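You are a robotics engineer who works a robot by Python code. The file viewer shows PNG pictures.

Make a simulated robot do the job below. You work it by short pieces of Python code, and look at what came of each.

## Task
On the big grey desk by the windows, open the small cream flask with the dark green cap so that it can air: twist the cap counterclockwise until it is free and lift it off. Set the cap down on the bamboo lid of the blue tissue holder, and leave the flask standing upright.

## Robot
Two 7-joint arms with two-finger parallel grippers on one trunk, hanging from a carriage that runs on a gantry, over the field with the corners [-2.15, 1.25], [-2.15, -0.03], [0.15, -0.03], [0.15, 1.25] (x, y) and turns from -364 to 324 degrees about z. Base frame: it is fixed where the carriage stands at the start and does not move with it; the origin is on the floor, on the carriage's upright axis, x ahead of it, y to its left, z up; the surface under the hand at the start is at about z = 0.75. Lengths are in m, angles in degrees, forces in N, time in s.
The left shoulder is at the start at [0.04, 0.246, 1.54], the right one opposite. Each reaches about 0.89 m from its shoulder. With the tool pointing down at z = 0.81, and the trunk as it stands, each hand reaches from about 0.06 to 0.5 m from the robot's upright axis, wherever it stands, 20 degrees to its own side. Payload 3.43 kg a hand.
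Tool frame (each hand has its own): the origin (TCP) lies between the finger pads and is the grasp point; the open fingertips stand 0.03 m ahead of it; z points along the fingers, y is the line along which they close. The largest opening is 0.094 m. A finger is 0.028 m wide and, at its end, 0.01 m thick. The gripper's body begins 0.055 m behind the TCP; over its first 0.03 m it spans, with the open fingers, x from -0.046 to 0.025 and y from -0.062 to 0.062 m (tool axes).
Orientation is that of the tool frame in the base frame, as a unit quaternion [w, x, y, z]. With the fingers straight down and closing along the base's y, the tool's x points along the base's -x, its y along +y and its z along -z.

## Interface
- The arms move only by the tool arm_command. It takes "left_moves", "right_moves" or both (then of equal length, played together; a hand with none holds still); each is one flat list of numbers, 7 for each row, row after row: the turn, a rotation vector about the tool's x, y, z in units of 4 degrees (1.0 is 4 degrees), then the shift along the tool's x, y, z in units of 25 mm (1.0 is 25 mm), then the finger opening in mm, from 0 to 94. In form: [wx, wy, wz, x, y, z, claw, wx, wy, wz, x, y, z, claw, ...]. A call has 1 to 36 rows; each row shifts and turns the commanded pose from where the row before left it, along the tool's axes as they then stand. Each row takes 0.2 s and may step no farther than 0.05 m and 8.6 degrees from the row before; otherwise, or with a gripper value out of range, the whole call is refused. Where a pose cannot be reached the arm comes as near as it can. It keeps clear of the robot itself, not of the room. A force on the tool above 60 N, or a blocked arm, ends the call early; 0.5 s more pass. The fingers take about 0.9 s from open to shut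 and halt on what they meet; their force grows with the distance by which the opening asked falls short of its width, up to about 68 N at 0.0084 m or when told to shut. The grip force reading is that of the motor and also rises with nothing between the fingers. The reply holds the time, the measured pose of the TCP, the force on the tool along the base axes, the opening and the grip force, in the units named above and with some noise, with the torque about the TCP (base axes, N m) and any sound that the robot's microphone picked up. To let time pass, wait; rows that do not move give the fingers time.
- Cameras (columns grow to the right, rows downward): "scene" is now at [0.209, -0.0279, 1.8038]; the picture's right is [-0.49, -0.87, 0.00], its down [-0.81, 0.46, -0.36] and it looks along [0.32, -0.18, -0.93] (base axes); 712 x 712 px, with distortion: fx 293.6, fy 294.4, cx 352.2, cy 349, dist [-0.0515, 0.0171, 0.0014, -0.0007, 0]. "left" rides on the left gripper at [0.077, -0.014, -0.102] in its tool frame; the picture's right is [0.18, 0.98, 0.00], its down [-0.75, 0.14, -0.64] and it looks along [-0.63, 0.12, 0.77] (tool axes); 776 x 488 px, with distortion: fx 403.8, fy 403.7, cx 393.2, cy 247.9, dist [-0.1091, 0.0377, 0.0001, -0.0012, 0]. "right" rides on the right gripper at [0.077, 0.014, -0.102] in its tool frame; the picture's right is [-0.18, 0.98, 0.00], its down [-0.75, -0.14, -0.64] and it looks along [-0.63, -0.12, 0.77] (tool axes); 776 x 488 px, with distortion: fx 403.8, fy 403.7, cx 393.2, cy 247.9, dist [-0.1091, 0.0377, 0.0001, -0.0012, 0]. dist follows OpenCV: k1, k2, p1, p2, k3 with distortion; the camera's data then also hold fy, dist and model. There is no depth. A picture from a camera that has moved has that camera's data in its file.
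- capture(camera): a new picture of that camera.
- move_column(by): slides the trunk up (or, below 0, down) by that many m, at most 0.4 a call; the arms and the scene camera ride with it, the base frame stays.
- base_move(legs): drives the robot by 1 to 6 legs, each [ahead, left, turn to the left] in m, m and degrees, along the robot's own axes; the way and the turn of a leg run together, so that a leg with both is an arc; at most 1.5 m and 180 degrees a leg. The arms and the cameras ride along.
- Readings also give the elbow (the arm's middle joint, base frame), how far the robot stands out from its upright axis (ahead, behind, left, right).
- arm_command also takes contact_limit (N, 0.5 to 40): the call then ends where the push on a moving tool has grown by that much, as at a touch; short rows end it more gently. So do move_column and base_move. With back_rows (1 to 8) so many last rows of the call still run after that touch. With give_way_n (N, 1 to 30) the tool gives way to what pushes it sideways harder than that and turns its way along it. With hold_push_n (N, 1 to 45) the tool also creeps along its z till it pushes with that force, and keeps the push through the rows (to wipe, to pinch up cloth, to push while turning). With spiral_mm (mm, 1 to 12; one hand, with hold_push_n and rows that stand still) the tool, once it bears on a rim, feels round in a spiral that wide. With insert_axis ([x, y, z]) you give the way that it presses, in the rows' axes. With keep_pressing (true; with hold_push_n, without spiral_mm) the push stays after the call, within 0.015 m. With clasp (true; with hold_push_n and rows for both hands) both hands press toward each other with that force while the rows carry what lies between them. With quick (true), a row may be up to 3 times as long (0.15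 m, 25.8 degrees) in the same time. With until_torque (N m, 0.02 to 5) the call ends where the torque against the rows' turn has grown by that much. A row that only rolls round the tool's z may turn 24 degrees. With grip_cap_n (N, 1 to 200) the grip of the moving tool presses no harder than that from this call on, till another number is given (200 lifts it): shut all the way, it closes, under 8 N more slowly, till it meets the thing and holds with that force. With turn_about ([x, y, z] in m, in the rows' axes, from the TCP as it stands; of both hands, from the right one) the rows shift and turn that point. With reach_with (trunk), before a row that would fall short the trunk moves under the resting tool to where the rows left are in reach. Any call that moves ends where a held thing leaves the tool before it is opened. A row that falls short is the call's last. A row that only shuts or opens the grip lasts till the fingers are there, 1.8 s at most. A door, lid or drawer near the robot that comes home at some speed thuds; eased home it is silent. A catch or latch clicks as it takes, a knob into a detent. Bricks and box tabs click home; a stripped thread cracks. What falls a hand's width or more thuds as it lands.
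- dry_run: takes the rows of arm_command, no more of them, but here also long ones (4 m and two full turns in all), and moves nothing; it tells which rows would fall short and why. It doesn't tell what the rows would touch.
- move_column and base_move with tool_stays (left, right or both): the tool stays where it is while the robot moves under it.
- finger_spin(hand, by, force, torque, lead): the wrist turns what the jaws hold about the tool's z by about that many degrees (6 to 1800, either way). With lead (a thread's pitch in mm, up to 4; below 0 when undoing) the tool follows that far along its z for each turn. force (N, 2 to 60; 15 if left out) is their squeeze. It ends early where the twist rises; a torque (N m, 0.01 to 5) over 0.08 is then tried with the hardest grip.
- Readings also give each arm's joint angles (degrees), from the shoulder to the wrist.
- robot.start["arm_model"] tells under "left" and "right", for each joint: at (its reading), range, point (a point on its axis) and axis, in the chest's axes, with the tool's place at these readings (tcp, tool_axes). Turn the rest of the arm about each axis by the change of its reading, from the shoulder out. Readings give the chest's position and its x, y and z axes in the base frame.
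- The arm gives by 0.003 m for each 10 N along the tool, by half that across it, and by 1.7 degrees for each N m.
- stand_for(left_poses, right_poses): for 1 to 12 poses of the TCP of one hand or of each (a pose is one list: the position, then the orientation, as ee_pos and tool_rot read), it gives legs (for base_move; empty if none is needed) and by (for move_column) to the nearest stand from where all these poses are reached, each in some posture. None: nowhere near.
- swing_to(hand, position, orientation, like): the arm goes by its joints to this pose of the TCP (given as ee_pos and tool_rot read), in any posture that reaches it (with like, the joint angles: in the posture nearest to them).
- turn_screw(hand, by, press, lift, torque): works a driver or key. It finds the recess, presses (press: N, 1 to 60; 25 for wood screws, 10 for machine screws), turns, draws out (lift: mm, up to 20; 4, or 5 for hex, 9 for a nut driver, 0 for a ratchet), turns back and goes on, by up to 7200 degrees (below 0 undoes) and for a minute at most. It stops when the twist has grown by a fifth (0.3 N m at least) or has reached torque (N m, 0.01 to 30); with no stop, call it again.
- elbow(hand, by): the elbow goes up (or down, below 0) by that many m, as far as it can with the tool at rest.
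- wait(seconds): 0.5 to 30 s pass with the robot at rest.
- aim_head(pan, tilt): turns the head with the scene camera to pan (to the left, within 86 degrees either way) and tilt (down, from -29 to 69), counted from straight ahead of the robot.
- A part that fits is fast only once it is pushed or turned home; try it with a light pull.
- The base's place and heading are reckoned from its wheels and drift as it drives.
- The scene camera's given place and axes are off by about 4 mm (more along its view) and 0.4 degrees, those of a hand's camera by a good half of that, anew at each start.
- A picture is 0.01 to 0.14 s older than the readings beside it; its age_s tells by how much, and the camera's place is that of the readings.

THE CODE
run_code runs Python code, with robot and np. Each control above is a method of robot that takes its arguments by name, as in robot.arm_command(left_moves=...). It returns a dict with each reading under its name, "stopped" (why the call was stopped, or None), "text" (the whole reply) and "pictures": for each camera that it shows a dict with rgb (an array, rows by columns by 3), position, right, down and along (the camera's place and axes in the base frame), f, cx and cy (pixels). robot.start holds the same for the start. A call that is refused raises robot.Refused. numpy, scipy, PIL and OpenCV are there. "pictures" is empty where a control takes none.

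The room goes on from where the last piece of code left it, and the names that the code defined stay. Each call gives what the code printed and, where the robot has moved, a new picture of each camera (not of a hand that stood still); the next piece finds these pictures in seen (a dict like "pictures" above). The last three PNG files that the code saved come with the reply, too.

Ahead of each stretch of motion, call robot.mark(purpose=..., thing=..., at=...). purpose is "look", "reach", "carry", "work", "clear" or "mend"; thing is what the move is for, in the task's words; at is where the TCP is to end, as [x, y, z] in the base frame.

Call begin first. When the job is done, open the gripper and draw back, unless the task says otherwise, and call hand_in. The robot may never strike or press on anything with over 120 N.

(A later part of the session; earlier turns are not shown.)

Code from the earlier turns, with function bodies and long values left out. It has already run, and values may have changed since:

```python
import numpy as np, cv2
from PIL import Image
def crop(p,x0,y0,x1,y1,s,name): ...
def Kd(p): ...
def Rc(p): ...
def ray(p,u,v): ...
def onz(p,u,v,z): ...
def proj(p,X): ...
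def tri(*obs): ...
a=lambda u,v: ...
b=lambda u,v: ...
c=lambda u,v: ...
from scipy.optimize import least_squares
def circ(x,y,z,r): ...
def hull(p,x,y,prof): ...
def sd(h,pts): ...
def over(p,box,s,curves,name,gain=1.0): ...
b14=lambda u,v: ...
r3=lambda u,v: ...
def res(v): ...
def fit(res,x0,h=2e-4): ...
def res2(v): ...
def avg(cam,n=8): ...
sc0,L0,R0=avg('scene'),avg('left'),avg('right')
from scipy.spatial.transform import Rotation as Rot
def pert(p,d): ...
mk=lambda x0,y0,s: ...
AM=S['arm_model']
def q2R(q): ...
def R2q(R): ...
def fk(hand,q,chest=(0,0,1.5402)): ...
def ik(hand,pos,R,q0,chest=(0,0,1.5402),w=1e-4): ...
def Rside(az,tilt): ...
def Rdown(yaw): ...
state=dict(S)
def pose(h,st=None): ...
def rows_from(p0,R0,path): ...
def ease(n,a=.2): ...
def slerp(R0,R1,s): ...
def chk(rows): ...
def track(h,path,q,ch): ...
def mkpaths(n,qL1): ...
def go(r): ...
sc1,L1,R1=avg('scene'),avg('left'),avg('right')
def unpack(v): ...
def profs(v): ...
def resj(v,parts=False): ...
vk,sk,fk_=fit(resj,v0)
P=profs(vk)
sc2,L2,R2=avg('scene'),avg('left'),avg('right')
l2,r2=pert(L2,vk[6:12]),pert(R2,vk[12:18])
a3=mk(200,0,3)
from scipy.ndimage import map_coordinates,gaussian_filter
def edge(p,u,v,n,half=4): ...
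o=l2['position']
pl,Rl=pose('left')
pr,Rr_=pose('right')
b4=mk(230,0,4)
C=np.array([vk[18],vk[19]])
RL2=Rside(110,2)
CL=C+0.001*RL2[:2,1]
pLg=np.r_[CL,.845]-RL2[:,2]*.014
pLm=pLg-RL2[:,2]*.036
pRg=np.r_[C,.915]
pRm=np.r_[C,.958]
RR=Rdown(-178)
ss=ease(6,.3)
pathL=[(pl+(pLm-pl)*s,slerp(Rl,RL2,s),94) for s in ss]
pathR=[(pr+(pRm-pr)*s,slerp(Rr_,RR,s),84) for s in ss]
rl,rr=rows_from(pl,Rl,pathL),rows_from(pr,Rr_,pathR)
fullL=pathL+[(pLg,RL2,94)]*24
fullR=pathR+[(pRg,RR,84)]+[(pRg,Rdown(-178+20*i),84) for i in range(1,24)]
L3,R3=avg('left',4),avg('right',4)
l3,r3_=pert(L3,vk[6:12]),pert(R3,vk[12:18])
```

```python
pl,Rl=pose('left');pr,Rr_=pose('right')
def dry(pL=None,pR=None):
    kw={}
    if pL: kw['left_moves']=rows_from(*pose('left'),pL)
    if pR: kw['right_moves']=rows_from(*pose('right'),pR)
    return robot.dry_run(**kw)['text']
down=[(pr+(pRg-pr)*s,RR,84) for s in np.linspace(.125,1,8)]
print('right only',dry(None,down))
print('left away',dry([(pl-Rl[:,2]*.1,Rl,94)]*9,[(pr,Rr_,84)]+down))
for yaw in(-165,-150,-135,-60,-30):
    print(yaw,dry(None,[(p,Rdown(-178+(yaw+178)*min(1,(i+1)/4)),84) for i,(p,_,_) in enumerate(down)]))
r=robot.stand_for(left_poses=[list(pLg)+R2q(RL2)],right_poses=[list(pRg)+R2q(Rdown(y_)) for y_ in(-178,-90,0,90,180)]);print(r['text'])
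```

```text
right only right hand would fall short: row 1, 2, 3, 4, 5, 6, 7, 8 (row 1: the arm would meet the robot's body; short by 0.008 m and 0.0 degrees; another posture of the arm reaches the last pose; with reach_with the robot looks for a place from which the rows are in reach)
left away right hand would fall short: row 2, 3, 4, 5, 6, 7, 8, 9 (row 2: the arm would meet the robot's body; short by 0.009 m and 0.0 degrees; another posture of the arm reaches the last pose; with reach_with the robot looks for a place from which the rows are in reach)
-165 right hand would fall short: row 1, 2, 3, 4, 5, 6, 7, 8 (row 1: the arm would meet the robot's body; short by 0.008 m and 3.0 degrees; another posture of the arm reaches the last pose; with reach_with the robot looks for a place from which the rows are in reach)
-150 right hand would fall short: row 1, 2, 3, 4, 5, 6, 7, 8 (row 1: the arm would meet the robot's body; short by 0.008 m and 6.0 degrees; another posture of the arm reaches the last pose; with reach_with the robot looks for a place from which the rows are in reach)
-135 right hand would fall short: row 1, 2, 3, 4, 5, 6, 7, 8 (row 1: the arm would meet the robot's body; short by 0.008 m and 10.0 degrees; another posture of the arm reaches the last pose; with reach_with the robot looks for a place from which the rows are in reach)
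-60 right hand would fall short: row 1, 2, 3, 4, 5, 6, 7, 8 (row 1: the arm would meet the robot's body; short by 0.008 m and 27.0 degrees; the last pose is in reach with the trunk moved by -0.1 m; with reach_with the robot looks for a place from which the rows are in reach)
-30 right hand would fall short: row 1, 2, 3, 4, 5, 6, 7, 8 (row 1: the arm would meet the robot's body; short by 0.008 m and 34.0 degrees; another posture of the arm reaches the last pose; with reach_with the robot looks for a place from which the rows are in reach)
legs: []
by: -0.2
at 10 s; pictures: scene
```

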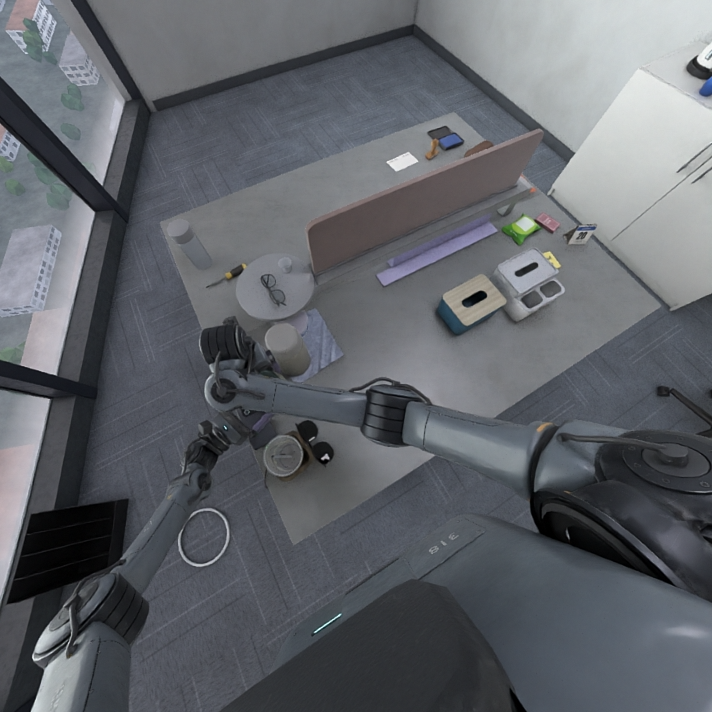

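```python
ch=np.array(state['chest position']);q0=np.array(state['right_joint angles'])
def swivel(h,q,p,R,dz,ch):
    rg=np.array(AM[h]['range']);z0=fk(h,q,ch)[2][3][2]
    for k in np.linspace(.2,1,5):
        qs=np.clip(q,rg[:,0]+.5,rg[:,1]-.5)
        def f(q_):
            p_,Rq,J=fk(h,q_,ch); return np.r_[(p_-p)*10,Rot.from_matrix(Rq@R.T).as_rotvec(),(J[3][2]-z0-dz*k)*10,(q_-qs)*1e-4]
        q=least_squares(f,qs,bounds=(rg[:,0],rg[:,1])).x
    return q
def simturn(q,ch,y0=-178,y1=290):
    for s in np.linspace(.25,1,4): q,e=ik('right',pr+(pRg-pr)*s,Rdown(y0),q,ch)
    for yaw in np.arange(y0,y1,13):
        q,e=ik('right',pRg,Rdown(yaw),q,ch)
        if (yaw-y0)%52==0 or e>.01: print('  ',yaw,np.round(q),round(e,3),'margin',round(q[1]+2+.4*q[0],1),fk('right',q,ch)[2][3],fk('right',q,ch)[2][4])
        if e>.01:break
for dz in(.03,.06,.09):
    q=swivel('right',q0,pr,Rr_,dz,ch);print('elbow',dz,np.round(q));simturn(q,ch)
for dy in(.1,):
    q=q0
    for s in np.linspace(.2,1,5): q,e=ik('right',pr,Rr_,q,ch+[0,dy*s,0])
    print('base',dy,np.round(q));simturn(q,ch+[0,dy,0])
```

```text
elbow 0.03 [  42.  -20.  -55.   50.   84. -115.  147.]
   -178 [ 28. -23. -37.  54.  59. -90. 161.] 0.0 margin -9.7 [ 0.2063 -0.0952  1.135 ] [0.4158 0.0954 1.1046]
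   -126 [ 25. -18. -37.  62.  35. -94. 132.] 0.0 margin -6.1 [ 0.1981 -0.1207  1.1169] [0.413  0.0654 1.1001]
   -74 [ 24. -16. -34.  66.  11. -94. 100.] 0.0 margin -4.6 [ 0.1939 -0.1334  1.1092] [0.4209 0.0384 1.0991]
   -22 [ 24. -16. -29.  65. -14. -94.  69.] 0.0 margin -4.1 [ 0.1978 -0.1375  1.1097] [0.4372 0.0163 1.0991]
   30 [ 27. -16. -24.  61. -39. -93.  38.] 0.0 margin -3.3 [ 0.2127 -0.1375  1.1186] [0.461  0.0009 1.1004]
   82 [ 33. -16. -24.  53. -62. -89.   8.] 0.0 margin -0.7 [ 0.2416 -0.1389  1.1385] [ 0.4908 -0.005   1.1058]
   134 [ 42. -14. -33.  45. -76. -78. -25.] 0.0 margin 4.6 [ 0.2759 -0.146   1.1668] [0.5157 0.001  1.1216]
   186 [ 48. -12. -45.  42. -80. -64. -67.] 0.0 margin 9.0 [ 0.297  -0.1517  1.1884] [0.525  0.0116 1.1387]
   238 [  52.  -11.  -56.   41.  -81.  -53. -112.] 0.0 margin 12.1 [ 0.3106 -0.155   1.2053] [0.5269 0.0225 1.1522]
elbow 0.06 [  45.  -23.  -54.   42.   84. -115.  145.]
   -178 [ 28. -23. -37.  54.  59. -90. 161.] 0.0 margin -9.7 [ 0.2063 -0.0952  1.135 ] [0.4158 0.0954 1.1046]
   -126 [ 25. -18. -37.  62.  35. -94. 132.] 0.0 margin -6.1 [ 0.1981 -0.1207  1.1169] [0.413  0.0654 1.1001]
   -74 [ 24. -16. -34.  66.  11. -94. 100.] 0.0 margin -4.6 [ 0.1939 -0.1334  1.1092] [0.4209 0.0384 1.0991]
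   -22 [ 24. -16. -29.  65. -14. -94.  69.] 0.0 margin -4.1 [ 0.1978 -0.1375  1.1097] [0.4372 0.0163 1.0991]
   30 [ 27. -16. -24.  61. -39. -93.  38.] 0.0 margin -3.3 [ 0.2127 -0.1375  1.1186] [0.461  0.0009 1.1004]
   82 [ 33. -16. -24.  53. -62. -89.   8.] 0.0 margin -0.7 [ 0.2416 -0.1389  1.1385] [ 0.4908 -0.005   1.1058]
   134 [ 42. -14. -33.  45. -76. -78. -25.] 0.0 margin 4.6 [ 0.2759 -0.146   1.1668] [0.5157 0.001  1.1216]
   186 [ 48. -12. -45.  42. -80. -64. -67.] 0.0 margin 9.0 [ 0.297  -0.1517  1.1884] [0.525  0.0116 1.1387]
   238 [  52.  -11.  -56.   41.  -81.  -53. -112.] 0.0 margin 12.1 [ 0.3106 -0.155   1.2053] [0.5269 0.0225 1.1522]
elbow 0.09 [  46.  -23.  -55.   40.   84. -115.  145.]
   -178 [ 28. -23. -37.  54.  59. -90. 161.] 0.0 margin -9.7 [ 0.2063 -0.0952  1.135 ] [0.4158 0.0954 1.1046]
   -126 [ 25. -18. -37.  62.  35. -94. 132.] 0.0 margin -6.1 [ 0.1981 -0.1207  1.1169] [0.413  0.0654 1.1001]
   -74 [ 24. -16. -34.  66.  11. -94. 100.] 0.0 margin -4.6 [ 0.1939 -0.1334  1.1092] [0.4209 0.0384 1.0991]
   -22 [ 24. -16. -29.  65. -14. -94.  69.] 0.0 margin -4.1 [ 0.1978 -0.1375  1.1097] [0.4372 0.0163 1.0991]
   30 [ 27. -16. -24.  61. -39. -93.  38.] 0.0 margin -3.3 [ 0.2127 -0.1375  1.1186] [0.461  0.0009 1.1004]
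   82 [ 33. -16. -24.  53. -62. -89.   8.] 0.0 margin -0.7 [ 0.2416 -0.1389  1.1385] [ 0.4908 -0.005   1.1058]
   134 [ 42. -14. -33.  45. -76. -78. -25.] 0.0 margin 4.6 [ 0.2759 -0.146   1.1668] [0.5157 0.001  1.1216]
   186 [ 48. -12. -45.  42. -80. -64. -67.] 0.0 margin 9.0 [ 0.297  -0.1517  1.1884] [0.525  0.0116 1.1387]
   238 [  52.  -11.  -56.   41.  -81.  -53. -112.] 0.0 margin 12.1 [ 0.3106 -0.155   1.2053] [0.5269 0.0225 1.1522]
base 0.1 [  30.   -1.  -48.   82.   60. -115.  165.]
   -178 [  23.   -8.  -39.   72.   58. -100.  159.] 0.0 margin 3.4 [ 0.1951 -0.0785  1.096 ] [0.4181 0.0987 1.0913]
   -126 [ 20.  -7. -34.  77.  35. -99. 125.] 0.0 margin 2.9 [ 0.1778 -0.0859  1.0861] [0.4135 0.0738 1.0925]
   -74 [ 17.  -7. -28.  80.  11. -99.  91.] 0.0 margin 1.5 [ 0.1671 -0.0863  1.0814] [0.417 0.05  1.093]
   -22 [ 17.  -9. -21.  80. -12. -99.  57.] 0.0 margin -0.1 [ 0.1649 -0.0812  1.0815] [0.4274 0.0287 1.093 ]
   30 [ 18. -11. -15.  77. -36. -99.  23.] 0.0 margin -1.6 [ 0.1723 -0.0729  1.0864] [0.4442 0.0115 1.0924]
   82 [  21.  -13.   -9.   72.  -59. -100.  -10.] 0.0 margin -2.4 [ 0.1892 -0.0641  1.0965] [0.4666 0.     1.0912]
   134 [  27.  -15.   -4.   63.  -82. -101.  -42.] 0.0 margin -1.9 [ 0.2149 -0.0575  1.1129] [ 0.4935 -0.0035  1.0897]
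   186 [  27.  -15.   -4.   63.  -84. -101.  -92.] 0.0 margin -1.8 [ 0.2172 -0.0572  1.1144] [ 0.4957 -0.0033  1.0896]
   238 [  27.  -15.   -4.   63.  -84. -101. -144.] 0.0 margin -1.8 [ 0.2172 -0.0572  1.1144] [ 0.4957 -0.0033  1.0896]
   277 [  28.   -8.  -16.   65.  -84.  -92. -172.] 0.107 margin 5.0 [ 0.2243 -0.087   1.1113] [0.4947 0.002  1.1005]
at 10 s; pictures: none, as the robot has not moved
```

```python
s_c=pert(sc0,vk[0:6]);l1c=pert(L1,vk[6:12]);s2c=pert(sc2,vk[0:6]);lc=mk(460,10,7)
print('slot',tri((s_c,*b(295,397)),(l1c,*lc(472,368)),(s2c,474.5,298)))
for sp,lp in(((155,385),(222,378)),((255,520),(665,540)),((437,410),(693,358)),((335,284),(305,235))):print(tri((s_c,*b(*sp)),(l1c,*lc(*lp))))
for dy,dz in((.12,0),(.15,0),(.18,0),(.12,-.05),(.15,-.05),(.18,-.05)):
    off=np.array([0,-dy,-dz])
    pR=[(pr+off*[1,1,0],Rr_,84),(pRg+off,RR,84)]+[(pRg+off,Rdown(-178+20*i),84) for i in range(1,24)]
    pL=[(pl+off*[1,1,0],Rl,94),(pLg+off,RL2,94)]+[(pLg+off,RL2,94)]*23
    print(dy,dz,dry(pL,pR))
```

```text
slot (array([ 0.4375, -0.6134,  0.8398]), [0.0009114080175121275, 0.0006238976688834259, 0.0009076363813472772])
(array([ 0.4978, -0.5273,  0.8398]), [0.0014815709663168147, 0.001481570966316991])
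(array([ 0.374 , -0.529 ,  0.8375]), [0.0006122081917485679, 0.00061220819174862])
(array([ 0.3762, -0.6977,  0.8413]), [0.00026165903951276526, 0.00026165903951260204])
(array([ 0.5007, -0.6996,  0.8381]), [0.0010304840356164706, 0.0010304840356164058])
0.12 0 right hand would fall short: row 14, 23, 24, 25 (row 14: the arm would meet the robot's body; short by 0.0 m and 7.0 degrees; another posture of the arm reaches the last pose; with reach_with the robot looks for a place from which the rows are in reach)
0.15 0 right hand would fall short: row 14, 15, 16, 17, 18, 19, 20, 21, 22 (row 14: the arm would meet the robot's body; short by 0.0 m and 20.0 degrees; another posture of the arm reaches the last pose; with reach_with the robot looks for a place from which the rows are in reach)
0.18 0 right hand would fall short: row 13, 14, 15, 16, 17, 18, 19, 20, 21, 22 (row 13: the arm would meet the robot's body; short by 0.0 m and 9.0 degrees; another posture of the arm reaches the last pose; with reach_with the robot looks for a place from which the rows are in reach)
0.12 -0.05 right hand would fall short: row 12, 13, 14, 15, 16, 17, 18, 19, 20, 21 (row 12: the arm would meet the robot's body; short by 0.0 m and 9.0 degrees; another posture of the arm reaches the last pose; with reach_with the robot looks for a place from which the rows are in reach)
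0.15 -0.05 right hand would fall short: row 12, 13, 14, 15, 16, 17, 18, 19, 20, 21 (row 12: the arm would meet the robot's body; short by 0.0 m and 11.0 degrees; another posture of the arm reaches the last pose; with reach_with the robot looks for a place from which the rows are in reach)
0.18 -0.05 right hand would fall short: row 12, 13, 14, 15, 16, 17, 18, 19, 20 (row 12: the arm would meet the robot's body; short by 0.0 m and 14.0 degrees; another posture of the arm reaches the last pose; with reach_with the robot looks for a place from which the rows are in reach)
at 10 s; pictures: scene
```

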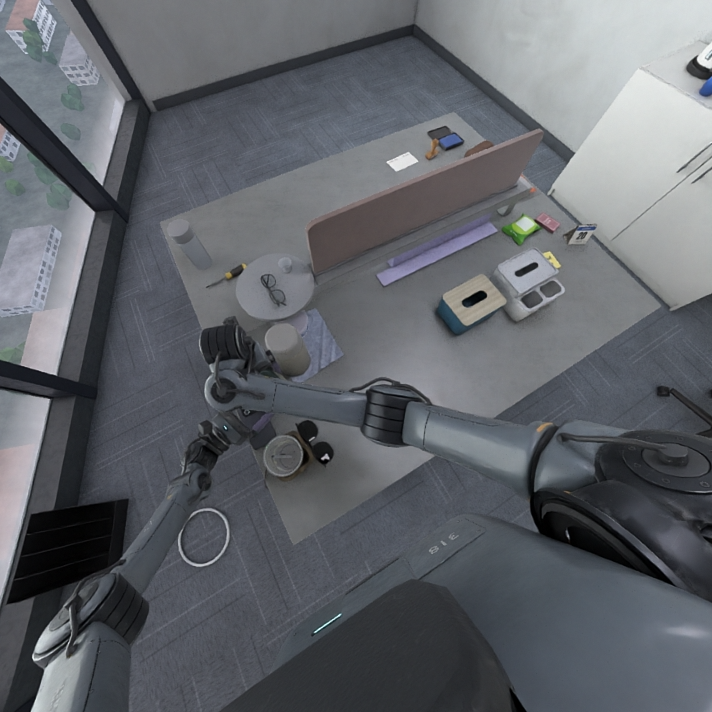

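```python
import re
def test(dx,dy,dz,dth=0,y0=-178,n=24,step=20):
    Rz=Rot.from_euler('z',-dth,degrees=True).as_matrix()
    T=lambda p,z=1:Rz@(p-np.array([dx,dy,dz*z]))
    pR=[(T(pr,0),Rz@Rr_,84),(T(pRg),Rz@Rdown(y0),84)]+[(T(pRg),Rz@Rdown(y0+step*i),84) for i in range(1,n)]
    pL=[(T(pl,0),Rz@Rl,94),(T(pLg),Rz@RL2,94)]+[(T(pLg),Rz@RL2,94)]*(n-1)
    t=dry(pL,pR); return re.sub(r'; (another|with reach|the last)[^)]*','',t)
for cfg in[(0,.08,0),(0,.10,0),(0,.22,0),(0,.27,0),(-.03,.12,0),(-.03,.15,0),(0,.12,.02),(0,.15,.02),(.03,.15,.04),(-.05,.14,-.03),(-.08,.14,-.05),(-.1,.16,-.07)]:
    print(cfg,test(*cfg))
```

```text
(0, 0.08, 0) right hand would fall short: row 22, 23, 24, 25 (row 22: the arm would meet the robot's body; short by 0.0 m and 15.0 degrees)
(0, 0.1, 0) right hand would fall short: row 22, 23, 24, 25 (row 22: the arm would meet the robot's body; short by 0.0 m and 4.0 degrees)
(0, 0.22, 0) right hand would fall short: row 13, 14, 15, 16, 17, 18, 19, 20, 21 (row 13: the arm would meet the robot's body; short by 0.0 m and 18.0 degrees)
(0, 0.27, 0) left hand would fall short: row 2, 3 (row 2: the arm would meet the robot's body; short by 0.007 m and 0.0 degrees)
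right hand would fall short: row 12, 13, 14, 15, 16, 17, 18, 19, 20, 21 (row 12: the arm would meet the robot's body; short by 0.0 m and 7.0 degrees)
(-0.03, 0.12, 0) right hand would fall short: row 25 (row 25: joint 5, 7 at its end (1 is at the shoulder); short by 0.001 m and 14.0 degrees)
(-0.03, 0.15, 0) right hand would fall short: row 25 (row 25: joint 5, 7 at its end (1 is at the shoulder); short by 0.001 m and 20.0 degrees)
(0, 0.12, 0.02) right hand would fall short: row 25 (row 25: joint 5, 7 at its end (1 is at the shoulder); short by 0.001 m and 14.0 degrees)
(0, 0.15, 0.02) right hand would fall short: row 25 (row 25: joint 5, 7 at its end (1 is at the shoulder); short by 0.001 m and 19.0 degrees)
(0.03, 0.15, 0.04) right hand would fall short: row 1, 25 (row 1: joint 6, 7 at its end (1 is at the shoulder); short by 0.028 m and 0.0 degrees)
(-0.05, 0.14, -0.03) right hand would fall short: row 13, 14, 15, 16, 17, 18, 19, 20, 21, 22, 23 (row 13: the arm would meet the robot's body; short by 0.0 m and 10.0 degrees)
(-0.08, 0.14, -0.05) right hand would fall short: row 25 (row 25: joint 5, 7 at its end (1 is at the shoulder); short by 0.001 m and 19.0 degrees)
(-0.1, 0.16, -0.07) left hand would fall short: row 1 (row 1: the arm is stretched; short by 0.023 m and 0.0 degrees)
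right hand would fall short: row 13, 16, 17, 18, 19, 20, 21, 22, 23, 24 (row 13: the arm would meet the robot's body; short by 0.0 m and 19.0 degrees)
at 10 s; pictures: scene
```

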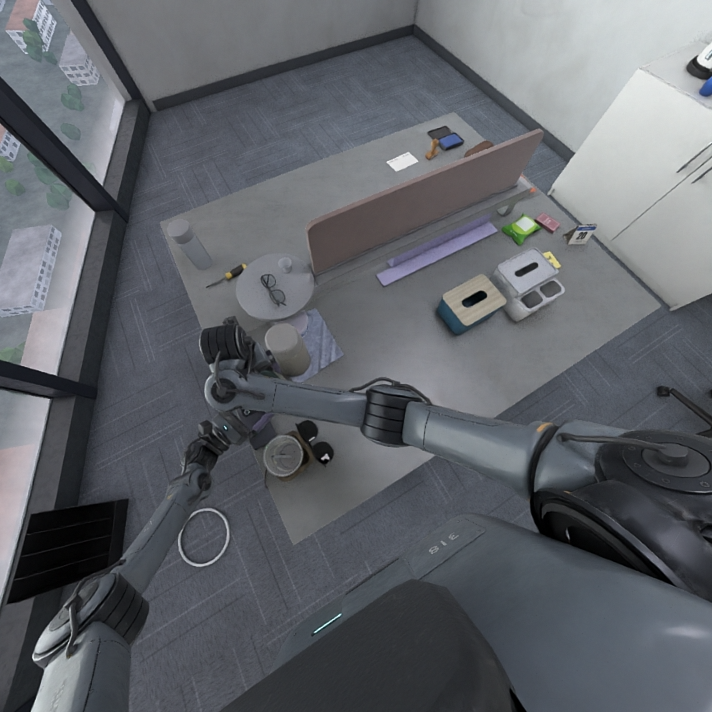

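```python
res_=[test(*cfg) for cfg in[(-.025,.11,0),(-.02,.10,0),(-.02,.12,0),(-.03,.10,0)]]
for t in res_:print(t)
if 'body' not in res_[0] and 'left hand' not in res_[0]:
    robot.mark(purpose='reach',thing='dark green cap',at=[float(x) for x in pr])
    r=go(robot.base_move(legs=[[-0.025,0.11,0]],tool_stays='both'))
```

```text
right hand would fall short: row 25 (row 25: joint 5, 7 at its end (1 is at the shoulder); short by 0.001 m and 13.0 degrees)
right hand would fall short: row 25 (row 25: joint 5, 7 at its end (1 is at the shoulder); short by 0.001 m and 12.0 degrees)
right hand would fall short: row 25 (row 25: joint 5, 7 at its end (1 is at the shoulder); short by 0.002 m and 16.0 degrees)
right hand would fall short: row 25 (row 25: joint 5, 7 at its end (1 is at the shoulder); short by 0.002 m and 7.0 degrees)
t: 13.5
left_ee_pos: [0.4682, 0.1332, 0.8462]
left_tool_rot: [0.396, 0.591, -0.417, 0.565]
left_force: [0.2, 0.6, -0.3]
left_ft_torque: [0.0, 0.0, 0.01]
left_width: 0.094
left_grip_force: 0.0
left_joint angles: [32.9, 20.1, -87.8, 46.8, 19.4, 48.2, -130.1]
left_elbow: [0.1983, 0.4422, 1.114]
right_ee_pos: [0.4903, 0.0745, 0.9844]
right_tool_rot: [0.0, 1.0, 0.018, 0.001]
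right_force: [0.6, -0.5, 0.7]
right_ft_torque: [0.02, 0.0, 0.01]
right_width: 0.0851
right_grip_force: 0.1
right_joint angles: [34.4, -2.2, -48.2, 74.2, 68.2, -115.5, 155.2]
right_elbow: [0.2248, -0.1002, 1.1251]
trunk travel left (down, up): [-0.542, 0.239]
robot x, y, heading: [-0.0241, 0.1119, 0.2]
stands out: [0.619, 0.094, 0.402, 0.314]
chest position: [-0.0248, 0.1094, 1.3896]
chest axes: [[1.0, 0.0015, 0.0001], [-0.0015, 1.0, -0.0001], [-0.0001, 0.0001, 1.0]]
head pan, tilt: [-29.6, 68.8]
at 13 s; pictures: scene, left
```

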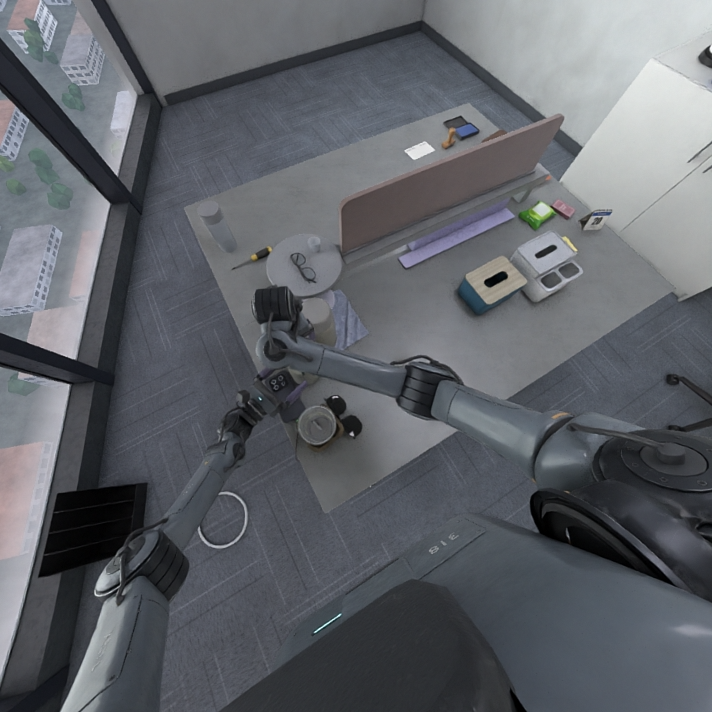

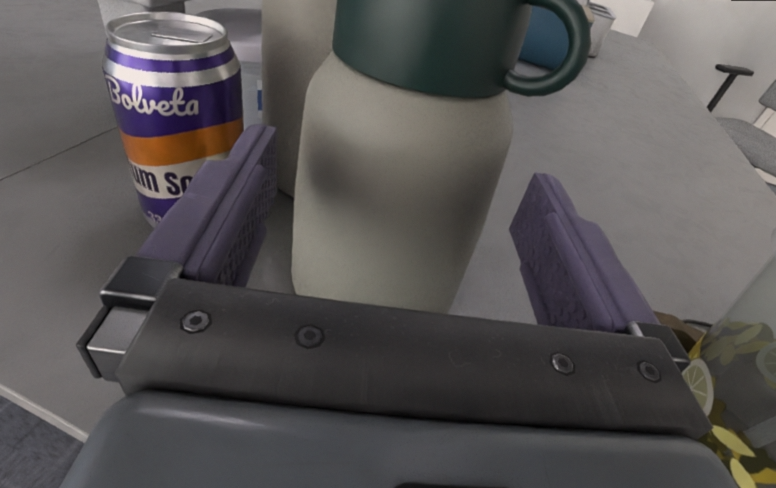

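```python
L4,R4=avg('left',4),avg('right',4)
l4,r4_=pert(L4,vk[6:12]),pert(R4,vk[12:18])
def lateral(cam,C,zs,rr_):
    o=cam['position'];d=C-o[:2];D=np.linalg.norm(d);d/=D;nn=np.array([-d[1],d[0]]);out=[]
    for z in zs:
        angs=[]
        for sg_ in(1,-1):
            X=np.r_[C-d*rr_**2/D+sg_*nn*rr_*np.sqrt(1-rr_**2/D**2),z];uv=proj(cam,X)[0]
            e=edge(cam,*uv,(1,0.15),7);_,rv=ray(cam,e[0],e[1]);angs.append(np.arctan2(rv[:2]@nn,rv[:2]@d))
        out.append((z,2*D*np.sin((angs[0]-angs[1])/2),*(C+nn*D*np.mean(angs))))
    return np.array(out)
A=lateral(l4,C,(.81,.82,.83,.84,.85),.0455);print(A)
pl,Rl=pose('left');pr,Rr_=pose('right')
print('flask in left tool',Rl.T@(np.r_[np.median(A[:,2:],0),pl[2]]-pl))
def fitxy(cam,key,x,y,ok=lambda q:True):
    for it in range(3):
        h=hull(cam,x,y,P[key][2])[:,0,:];cen=h.mean(0);E=[]
        for i in range(0,len(h),4):
            t=h[(i+1)%len(h)]-h[i-1];n_=np.array([t[1],-t[0]])/np.linalg.norm(t)
            if not ok(h[i]):continue
            e=edge(cam,*h[i],n_,4)
            if e[2]>12:E.append(e[:2])
        f=lambda v:sd(hull(cam,v[0],v[1],P[key][2]),E)
        v,s,rs=fit(f,[x,y]);E=[e for e,r_ in zip(E,rs) if abs(r_)<1.5];v,s,rs=fit(f,v);x,y=v
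    return v,len(E),rs.std()
cR=fitxy(r4_,'cap',*C);print('cap by right',cR,Rr_.T@(np.r_[cR[0],pr[2]]-pr))
over(r4_,(230,0,560,300),3,[hull(r4_,*cR[0],P['cap'][2])],'b.png',1.2)
for uv in [b4(148,665),b4(1120,500),b4(1123,775)]:
    o_,rv=ray(r4_,*uv);o_=Rr_.T@(o_-pr);rv=Rr_.T@rv;print('right tip',o_+rv*(.03-o_[2])/rv[2])
for uv in [a3(228,378),a3(1003,520),a3(928,690),a3(225,595)]:
    o_,rv=ray(l4,*uv);o_=Rl.T@(o_-pl);rv=Rl.T@rv;print('left tip',o_+rv*(.03-o_[2])/rv[2])
```

```text
[[0.81   0.0934 0.4896 0.0728]
 [0.82   0.0923 0.4896 0.0728]
 [0.83   0.0909 0.4897 0.0728]
 [0.84   0.0897 0.4897 0.0728]
 [0.85   0.0884 0.4896 0.0728]]
flask in left tool [0.003  0.0002 0.064 ]
cap by right (array([0.4913, 0.0713]), 32, np.float64(0.4368573377913626)) [0.0009 0.0033 0.    ]
right tip [ 0.0146 -0.0409  0.03  ]
right tip [0.0147 0.0443 0.03  ]
right tip [-0.0127  0.0444  0.03  ]
left tip [ 0.0119 -0.0482  0.03  ]
left tip [0.0108 0.0473 0.03  ]
left tip [-0.0165  0.0475  0.03  ]
left tip [-0.0185 -0.0484  0.03  ]
at 13 s; pictures: b.png
```

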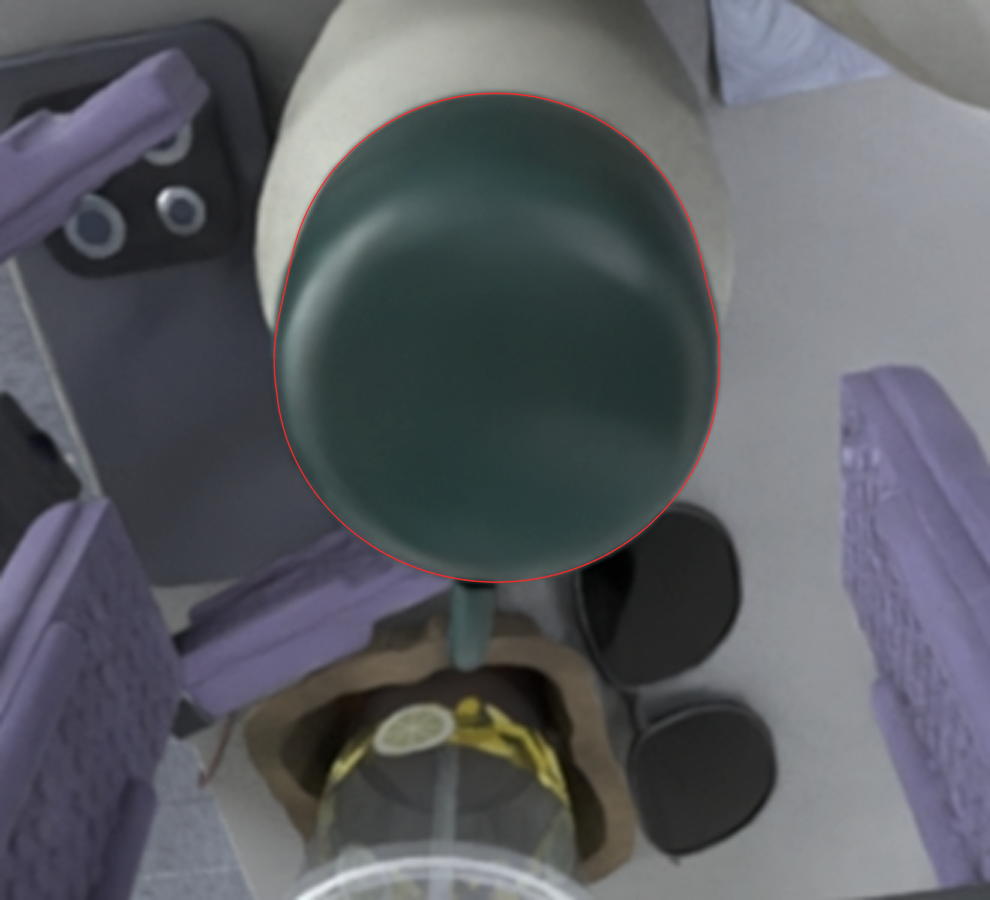

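```python
pLg=pl+Rl@np.array([0,.0007,.050]);pLg[2]=.845
pRg=np.array([.4904,.0730,.915])
ss=ease(8,.2)
pathL=[(pl+Rl[:,1]*.0007*min(1,3*s)+(pLg-pl-Rl[:,1]*.0007)*s,Rl,94) for s in ss]
pathR=[(pr+(pRg-pr)*[min(1,2*s),min(1,2*s),s],Rr_,84) for s in ss]
d=dry(pathL+[pathL[-1]]*22,pathR+[(pRg,Rdown(-178+20*i),84) for i in range(1,23)]);print(d)
if 'every row' in d:
    robot.mark(purpose='reach',thing='small cream flask and its dark green cap',at=[float(x) for x in pRg])
    r=go(robot.arm_command(left_moves=rows_from(pl,Rl,pathL),right_moves=rows_from(pr,Rr_,pathR),contact_limit=5))
    print(pLg,pRg)
```

```text
every row is in reach
t: 16.9
left_ee_pos: [0.4829, 0.0861, 0.8443]
left_tool_rot: [0.395, 0.592, -0.417, 0.565]
left_force: [0.5, -0.4, 0.3]
left_ft_torque: [0.03, -0.02, -0.02]
left_width: 0.094
left_grip_force: 0.1
left_joint angles: [34.1, 11.9, -87.1, 38.6, 17.9, 48.4, -130.4]
left_elbow: [0.2077, 0.3963, 1.1088]
right_ee_pos: [0.4895, 0.0729, 0.9136]
right_tool_rot: [-0.001, 1.0, 0.018, 0.0]
right_force: [-0.4, 0.3, 0.4]
right_ft_torque: [0.02, 0.01, 0.02]
right_width: 0.0851
right_grip_force: 0.0
right_joint angles: [27.7, -11.5, -34.3, 63.8, 66.3, -97.2, 147.1]
right_elbow: [0.1902, -0.0521, 1.1108]
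left joints allow a turn about the tool's z of: [70.0, -360.0]
right joints allow a turn about the tool's z of: [30.0, -360.0]
trunk travel left (down, up): [-0.542, 0.239]
robot x, y, heading: [-0.0242, 0.112, 0.2]
stands out: [0.62, 0.094, 0.355, 0.314]
chest position: [-0.025, 0.1096, 1.3896]
chest axes: [[1.0, 0.0015, 0.0], [-0.0015, 1.0, 0.0001], [0.0, -0.0001, 1.0]]
head pan, tilt: [-29.6, 68.8]
[0.4844 0.086  0.845 ] [0.4904 0.073  0.915 ]
at 17 s; pictures: scene, right, left
```

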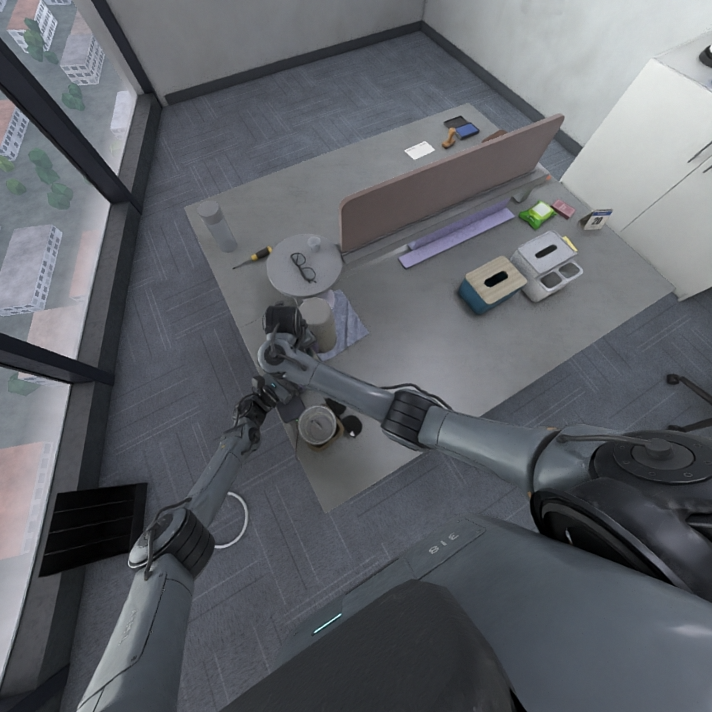

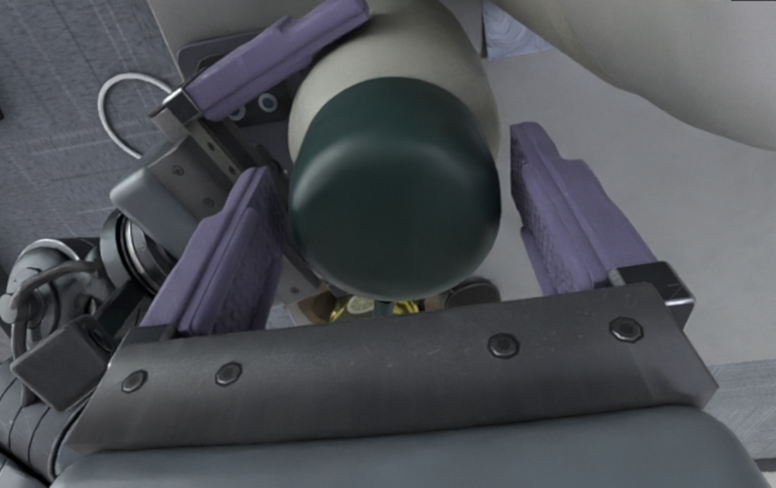

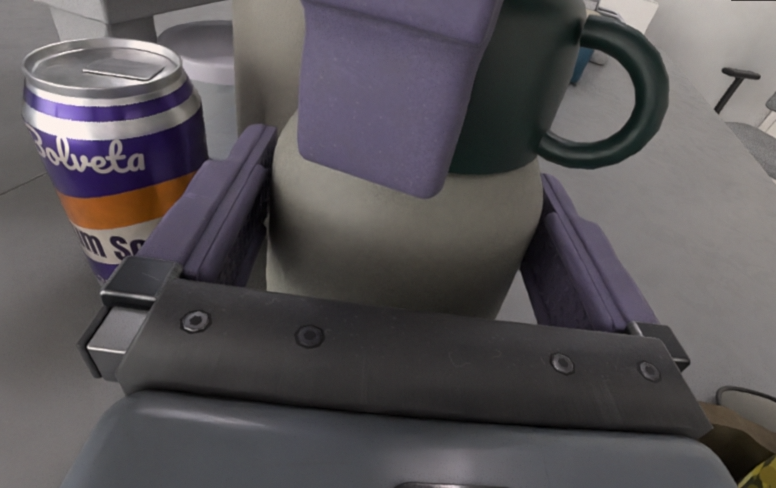

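```python
robot.mark(purpose='reach',thing='small cream flask and its dark green cap',at=[float(x) for x in pRg])
z6=[0.]*6
r=go(robot.arm_command(left_moves=(z6+[78.])*5,right_moves=(z6+[84.])+(z6+[56.])*4))
```

```text
t: 18.9
left_ee_pos: [0.483, 0.0866, 0.8443]
left_tool_rot: [0.396, 0.591, -0.418, 0.565]
left_force: [0.6, -0.1, 0.3]
left_mean force: [0.0, 0.43, 0.56]
left_ft_torque: [-0.03, 0.03, 0.09]
left_width: 0.0894
left_grip_force: 67.8
left_joint angles: [34.1, 12.0, -87.1, 38.7, 17.9, 48.3, -130.4]
left_elbow: [0.2077, 0.3963, 1.1088]
right_ee_pos: [0.4885, 0.0723, 0.9138]
right_tool_rot: [0.0, 1.0, 0.018, 0.001]
right_force: [-0.8, -1.1, 0.0]
right_mean force: [0.07, -0.84, 0.2]
right_ft_torque: [-0.02, -0.06, -0.08]
right_width: 0.0684
right_grip_force: 68.5
right_joint angles: [27.7, -11.5, -34.4, 63.8, 66.4, -97.2, 147.2]
right_elbow: [0.1902, -0.0521, 1.1108]
left joints allow a turn about the tool's z of: [70.0, -360.0]
right joints allow a turn about the tool's z of: [30.0, -360.0]
trunk travel left (down, up): [-0.542, 0.239]
robot x, y, heading: [-0.0242, 0.112, 0.2]
stands out: [0.62, 0.094, 0.355, 0.314]
chest position: [-0.025, 0.1095, 1.3896]
chest axes: [[1.0, 0.0015, 0.0], [-0.0015, 1.0, -0.0001], [0.0, 0.0001, 1.0]]
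head pan, tilt: [-29.6, 68.8]
at 19 s; pictures: scene, right, left
```

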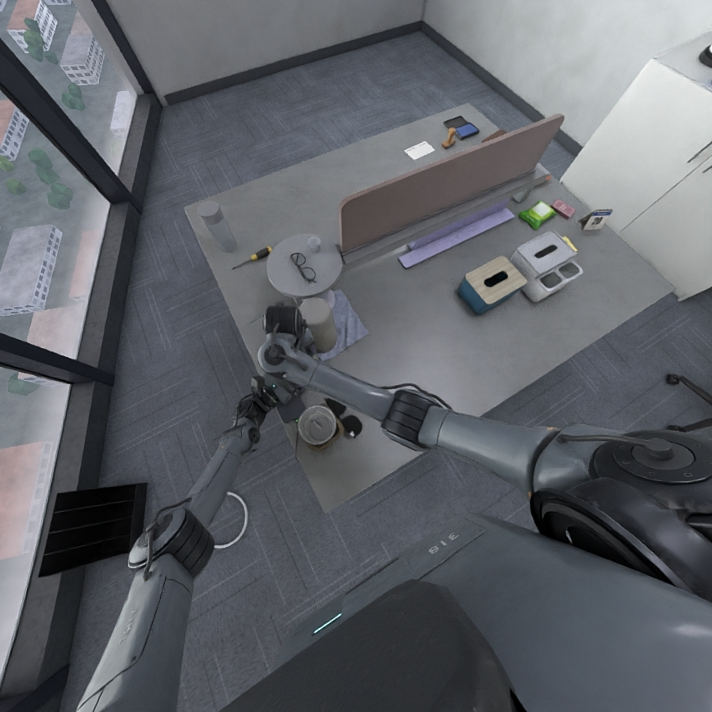

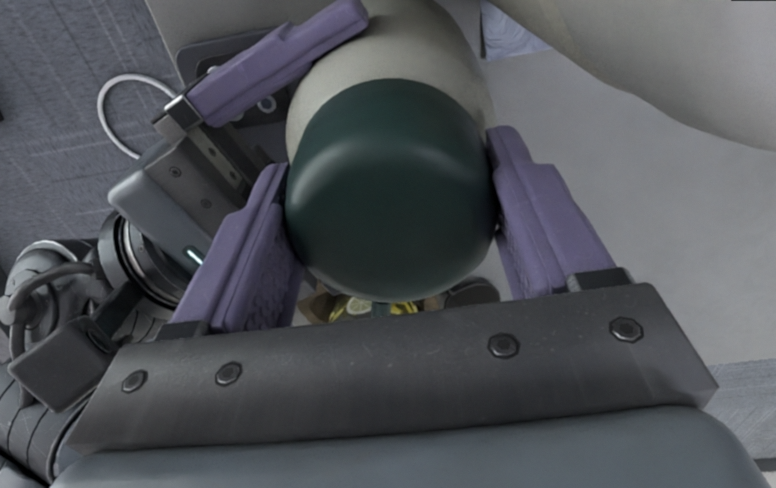

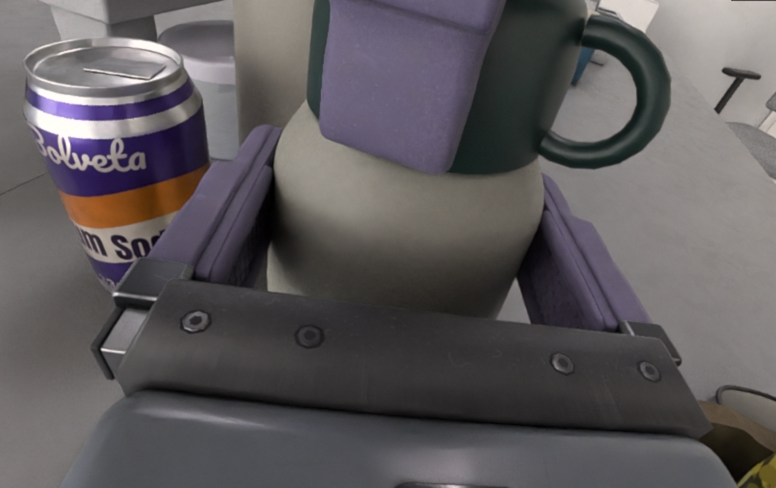

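```python
def turn(degs,lead=3.0,w=56.,**kw):
    rows=[]
    for d_ in degs: rows+=[0,0,-d_/4,0,0,-(lead*d_/360)/25,w]
    return go(robot.arm_command(right_moves=[float(x) for x in rows],**kw))
robot.mark(purpose='work',thing='dark green cap',at=[float(x) for x in pRg])
r=turn([3,5,7,9,11,13,14,14,14],until_torque=3.0)
```

```text
t: 21.5
left_ee_pos: [0.4832, 0.0866, 0.8443]
left_tool_rot: [0.395, 0.592, -0.416, 0.567]
left_force: [1.9, -1.5, -0.4]
left_ft_torque: [-0.24, -0.01, 0.1]
left_width: 0.0894
left_grip_force: 68.1
left_joint angles: [34.1, 12.0, -87.1, 38.6, 17.9, 48.3, -130.4]
left_elbow: [0.2077, 0.3963, 1.1088]
right_ee_pos: [0.4893, 0.0726, 0.9154]
right_tool_rot: [0.001, 0.694, 0.72, 0.001]
right_force: [-1.1, -0.3, 0.3]
right_ft_torque: [0.19, 0.02, -0.08]
right_width: 0.0684
right_grip_force: 68.1
right_joint angles: [21.9, -8.3, -28.6, 73.9, 26.8, -97.8, 90.8]
right_elbow: [0.1678, -0.0732, 1.0879]
right joints allow a turn about the tool's z of: [120.0, -350.0]
trunk travel left (down, up): [-0.542, 0.239]
robot x, y, heading: [-0.0242, 0.112, 0.2]
stands out: [0.572, 0.094, 0.355, 0.311]
chest position: [-0.025, 0.1096, 1.3896]
chest axes: [[1.0, 0.0015, 0.0], [-0.0015, 1.0, 0.0], [0.0, 0.0, 1.0]]
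head pan, tilt: [-29.6, 68.8]
at 21 s; pictures: scene, right
```

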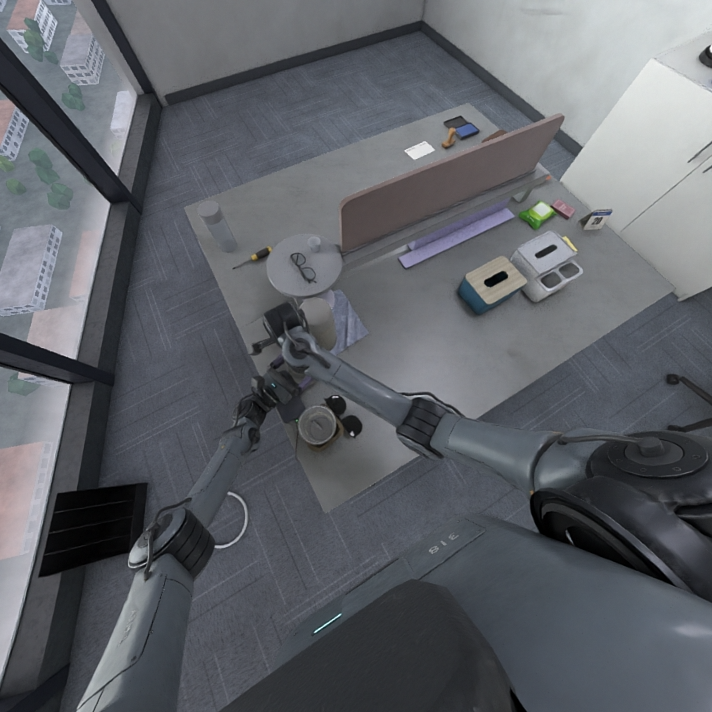

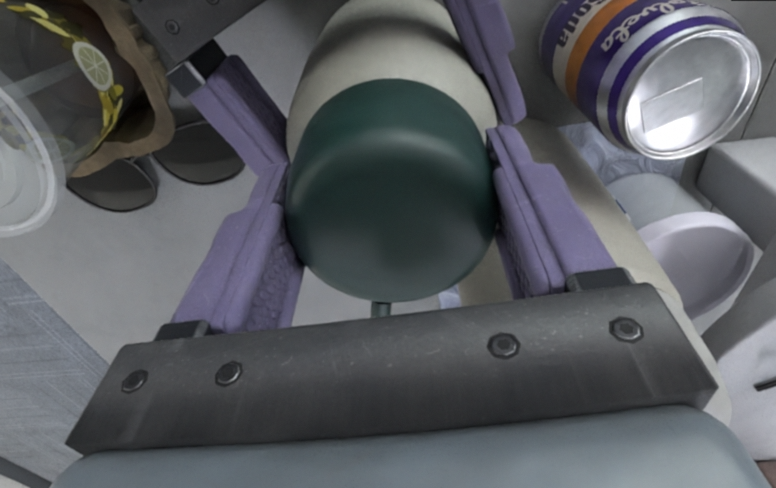

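```python
La=robot.capture(camera='left')['pictures']['left']
seg=[10,16]+[18]*9+[14,8]
d=robot.dry_run(right_moves=[float(x) for d_ in seg+[20]*6 for x in[0,0,-d_/4,0,0,0,56]])['text'];print(d,sum(seg))
if 'every row' in d:
    r=turn(seg,until_torque=1.5)
    Lb=robot.capture(camera='left')['pictures']['left']
    Image.fromarray(np.vstack([La['rgb'][:300],Lb['rgb'][:300]])).save('a.png')
```

```text
every row is in reach 210
t: 24.5
left_ee_pos: [0.4851, 0.0868, 0.8448]
left_tool_rot: [0.396, 0.591, -0.416, 0.566]
left_force: [-0.8, 0.1, 0.6]
left_ft_torque: [0.4, 0.05, 0.16]
left_width: 0.0894
left_grip_force: 68.2
left_joint angles: [34.0, 11.9, -87.0, 38.5, 18.0, 48.3, -130.4]
left_elbow: [0.2034, 0.395, 1.1104]
right_ee_pos: [0.4904, 0.0714, 0.9173]
right_tool_rot: [0.001, 0.875, -0.484, 0.0]
right_force: [-1.1, -0.5, 2.9]
right_ft_torque: [-0.16, 0.02, -0.06]
right_width: 0.0684
right_grip_force: 67.8
right_joint angles: [28.8, -12.1, -5.9, 62.4, -71.1, -98.1, -40.0]
right_elbow: [0.2023, -0.0619, 1.1161]
right joints allow a turn about the tool's z of: [330.0, -140.0]
trunk travel left (down, up): [-0.542, 0.239]
robot x, y, heading: [-0.0242, 0.112, 0.2]
stands out: [0.572, 0.094, 0.355, 0.314]
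chest position: [-0.0249, 0.1096, 1.3896]
chest axes: [[1.0, 0.0015, 0.0], [-0.0015, 1.0, 0.0], [0.0, 0.0, 1.0]]
head pan, tilt: [-29.6, 68.8]
at 24 s; pictures: scene, right, a.png
```

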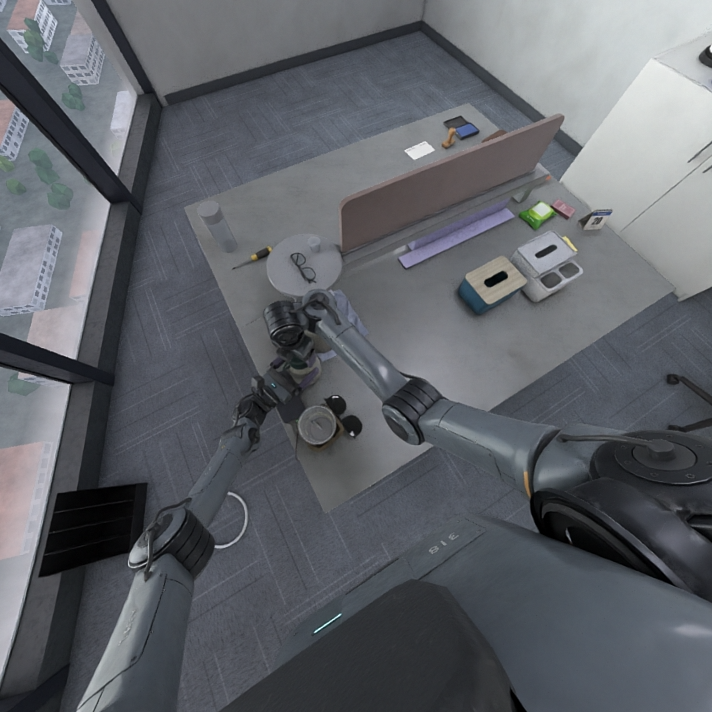

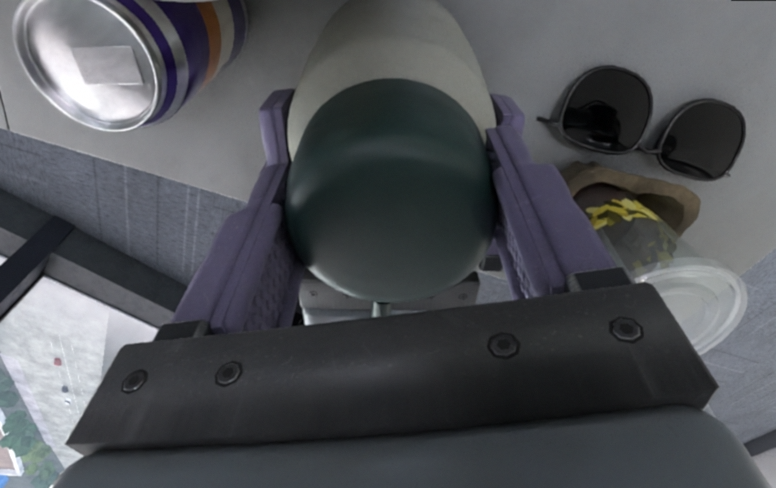

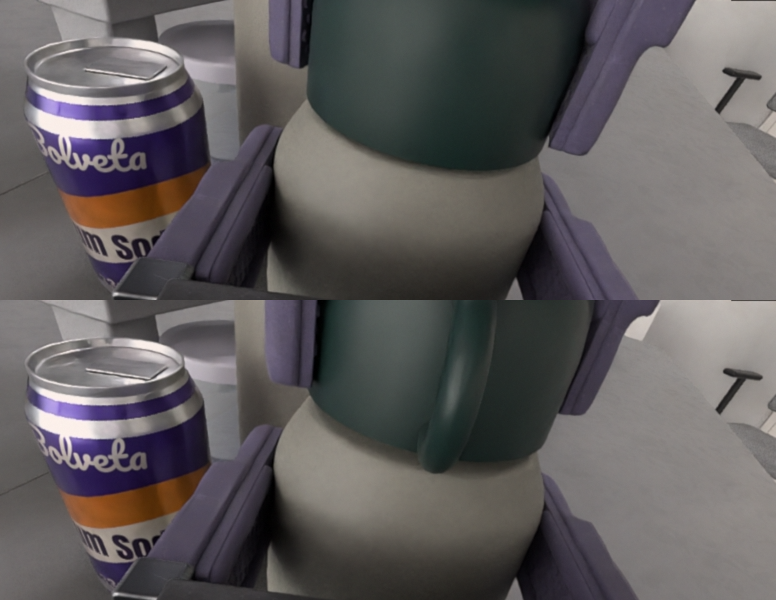

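```python
seg=[10,16,18,18,18,18,16,11,5];print(sum(seg))
r=turn(seg,lead=11.0,until_torque=1.5)
Lc=robot.capture(camera='left')['pictures']['left']
Image.fromarray(Lc['rgb']).save('a.png')
```

```text
130
t: 26.7
left_ee_pos: [0.4826, 0.0868, 0.8452]
left_tool_rot: [0.395, 0.59, -0.417, 0.567]
left_force: [-2.6, -1.2, 2.8]
left_ft_torque: [-0.04, -0.2, 0.02]
left_width: 0.0894
left_grip_force: 68.3
left_joint angles: [34.1, 12.1, -87.2, 38.9, 18.1, 48.2, -130.5]
left_elbow: [0.205, 0.397, 1.1099]
right_ee_pos: [0.4885, 0.0722, 0.919]
right_tool_rot: [0.002, 0.807, 0.59, 0.001]
right_force: [3.4, -0.2, -6.2]
right_ft_torque: [0.01, -0.09, -0.06]
right_width: 0.0684
right_grip_force: 68.2
right_joint angles: [29.7, -12.4, -4.9, 61.2, -76.7, -98.6, -165.2]
right_elbow: [0.2074, -0.0603, 1.1186]
right joints allow a turn about the tool's z of: [360.0, -10.0]
trunk travel left (down, up): [-0.542, 0.239]
robot x, y, heading: [-0.0242, 0.112, 0.2]
stands out: [0.574, 0.094, 0.356, 0.315]
chest position: [-0.0251, 0.1096, 1.3892]
chest axes: [[1.0, 0.0015, -0.0002], [-0.0015, 1.0, 0.0], [0.0002, 0.0, 1.0]]
head pan, tilt: [-29.6, 68.8]
at 27 s; pictures: scene, right, left, a.png
```

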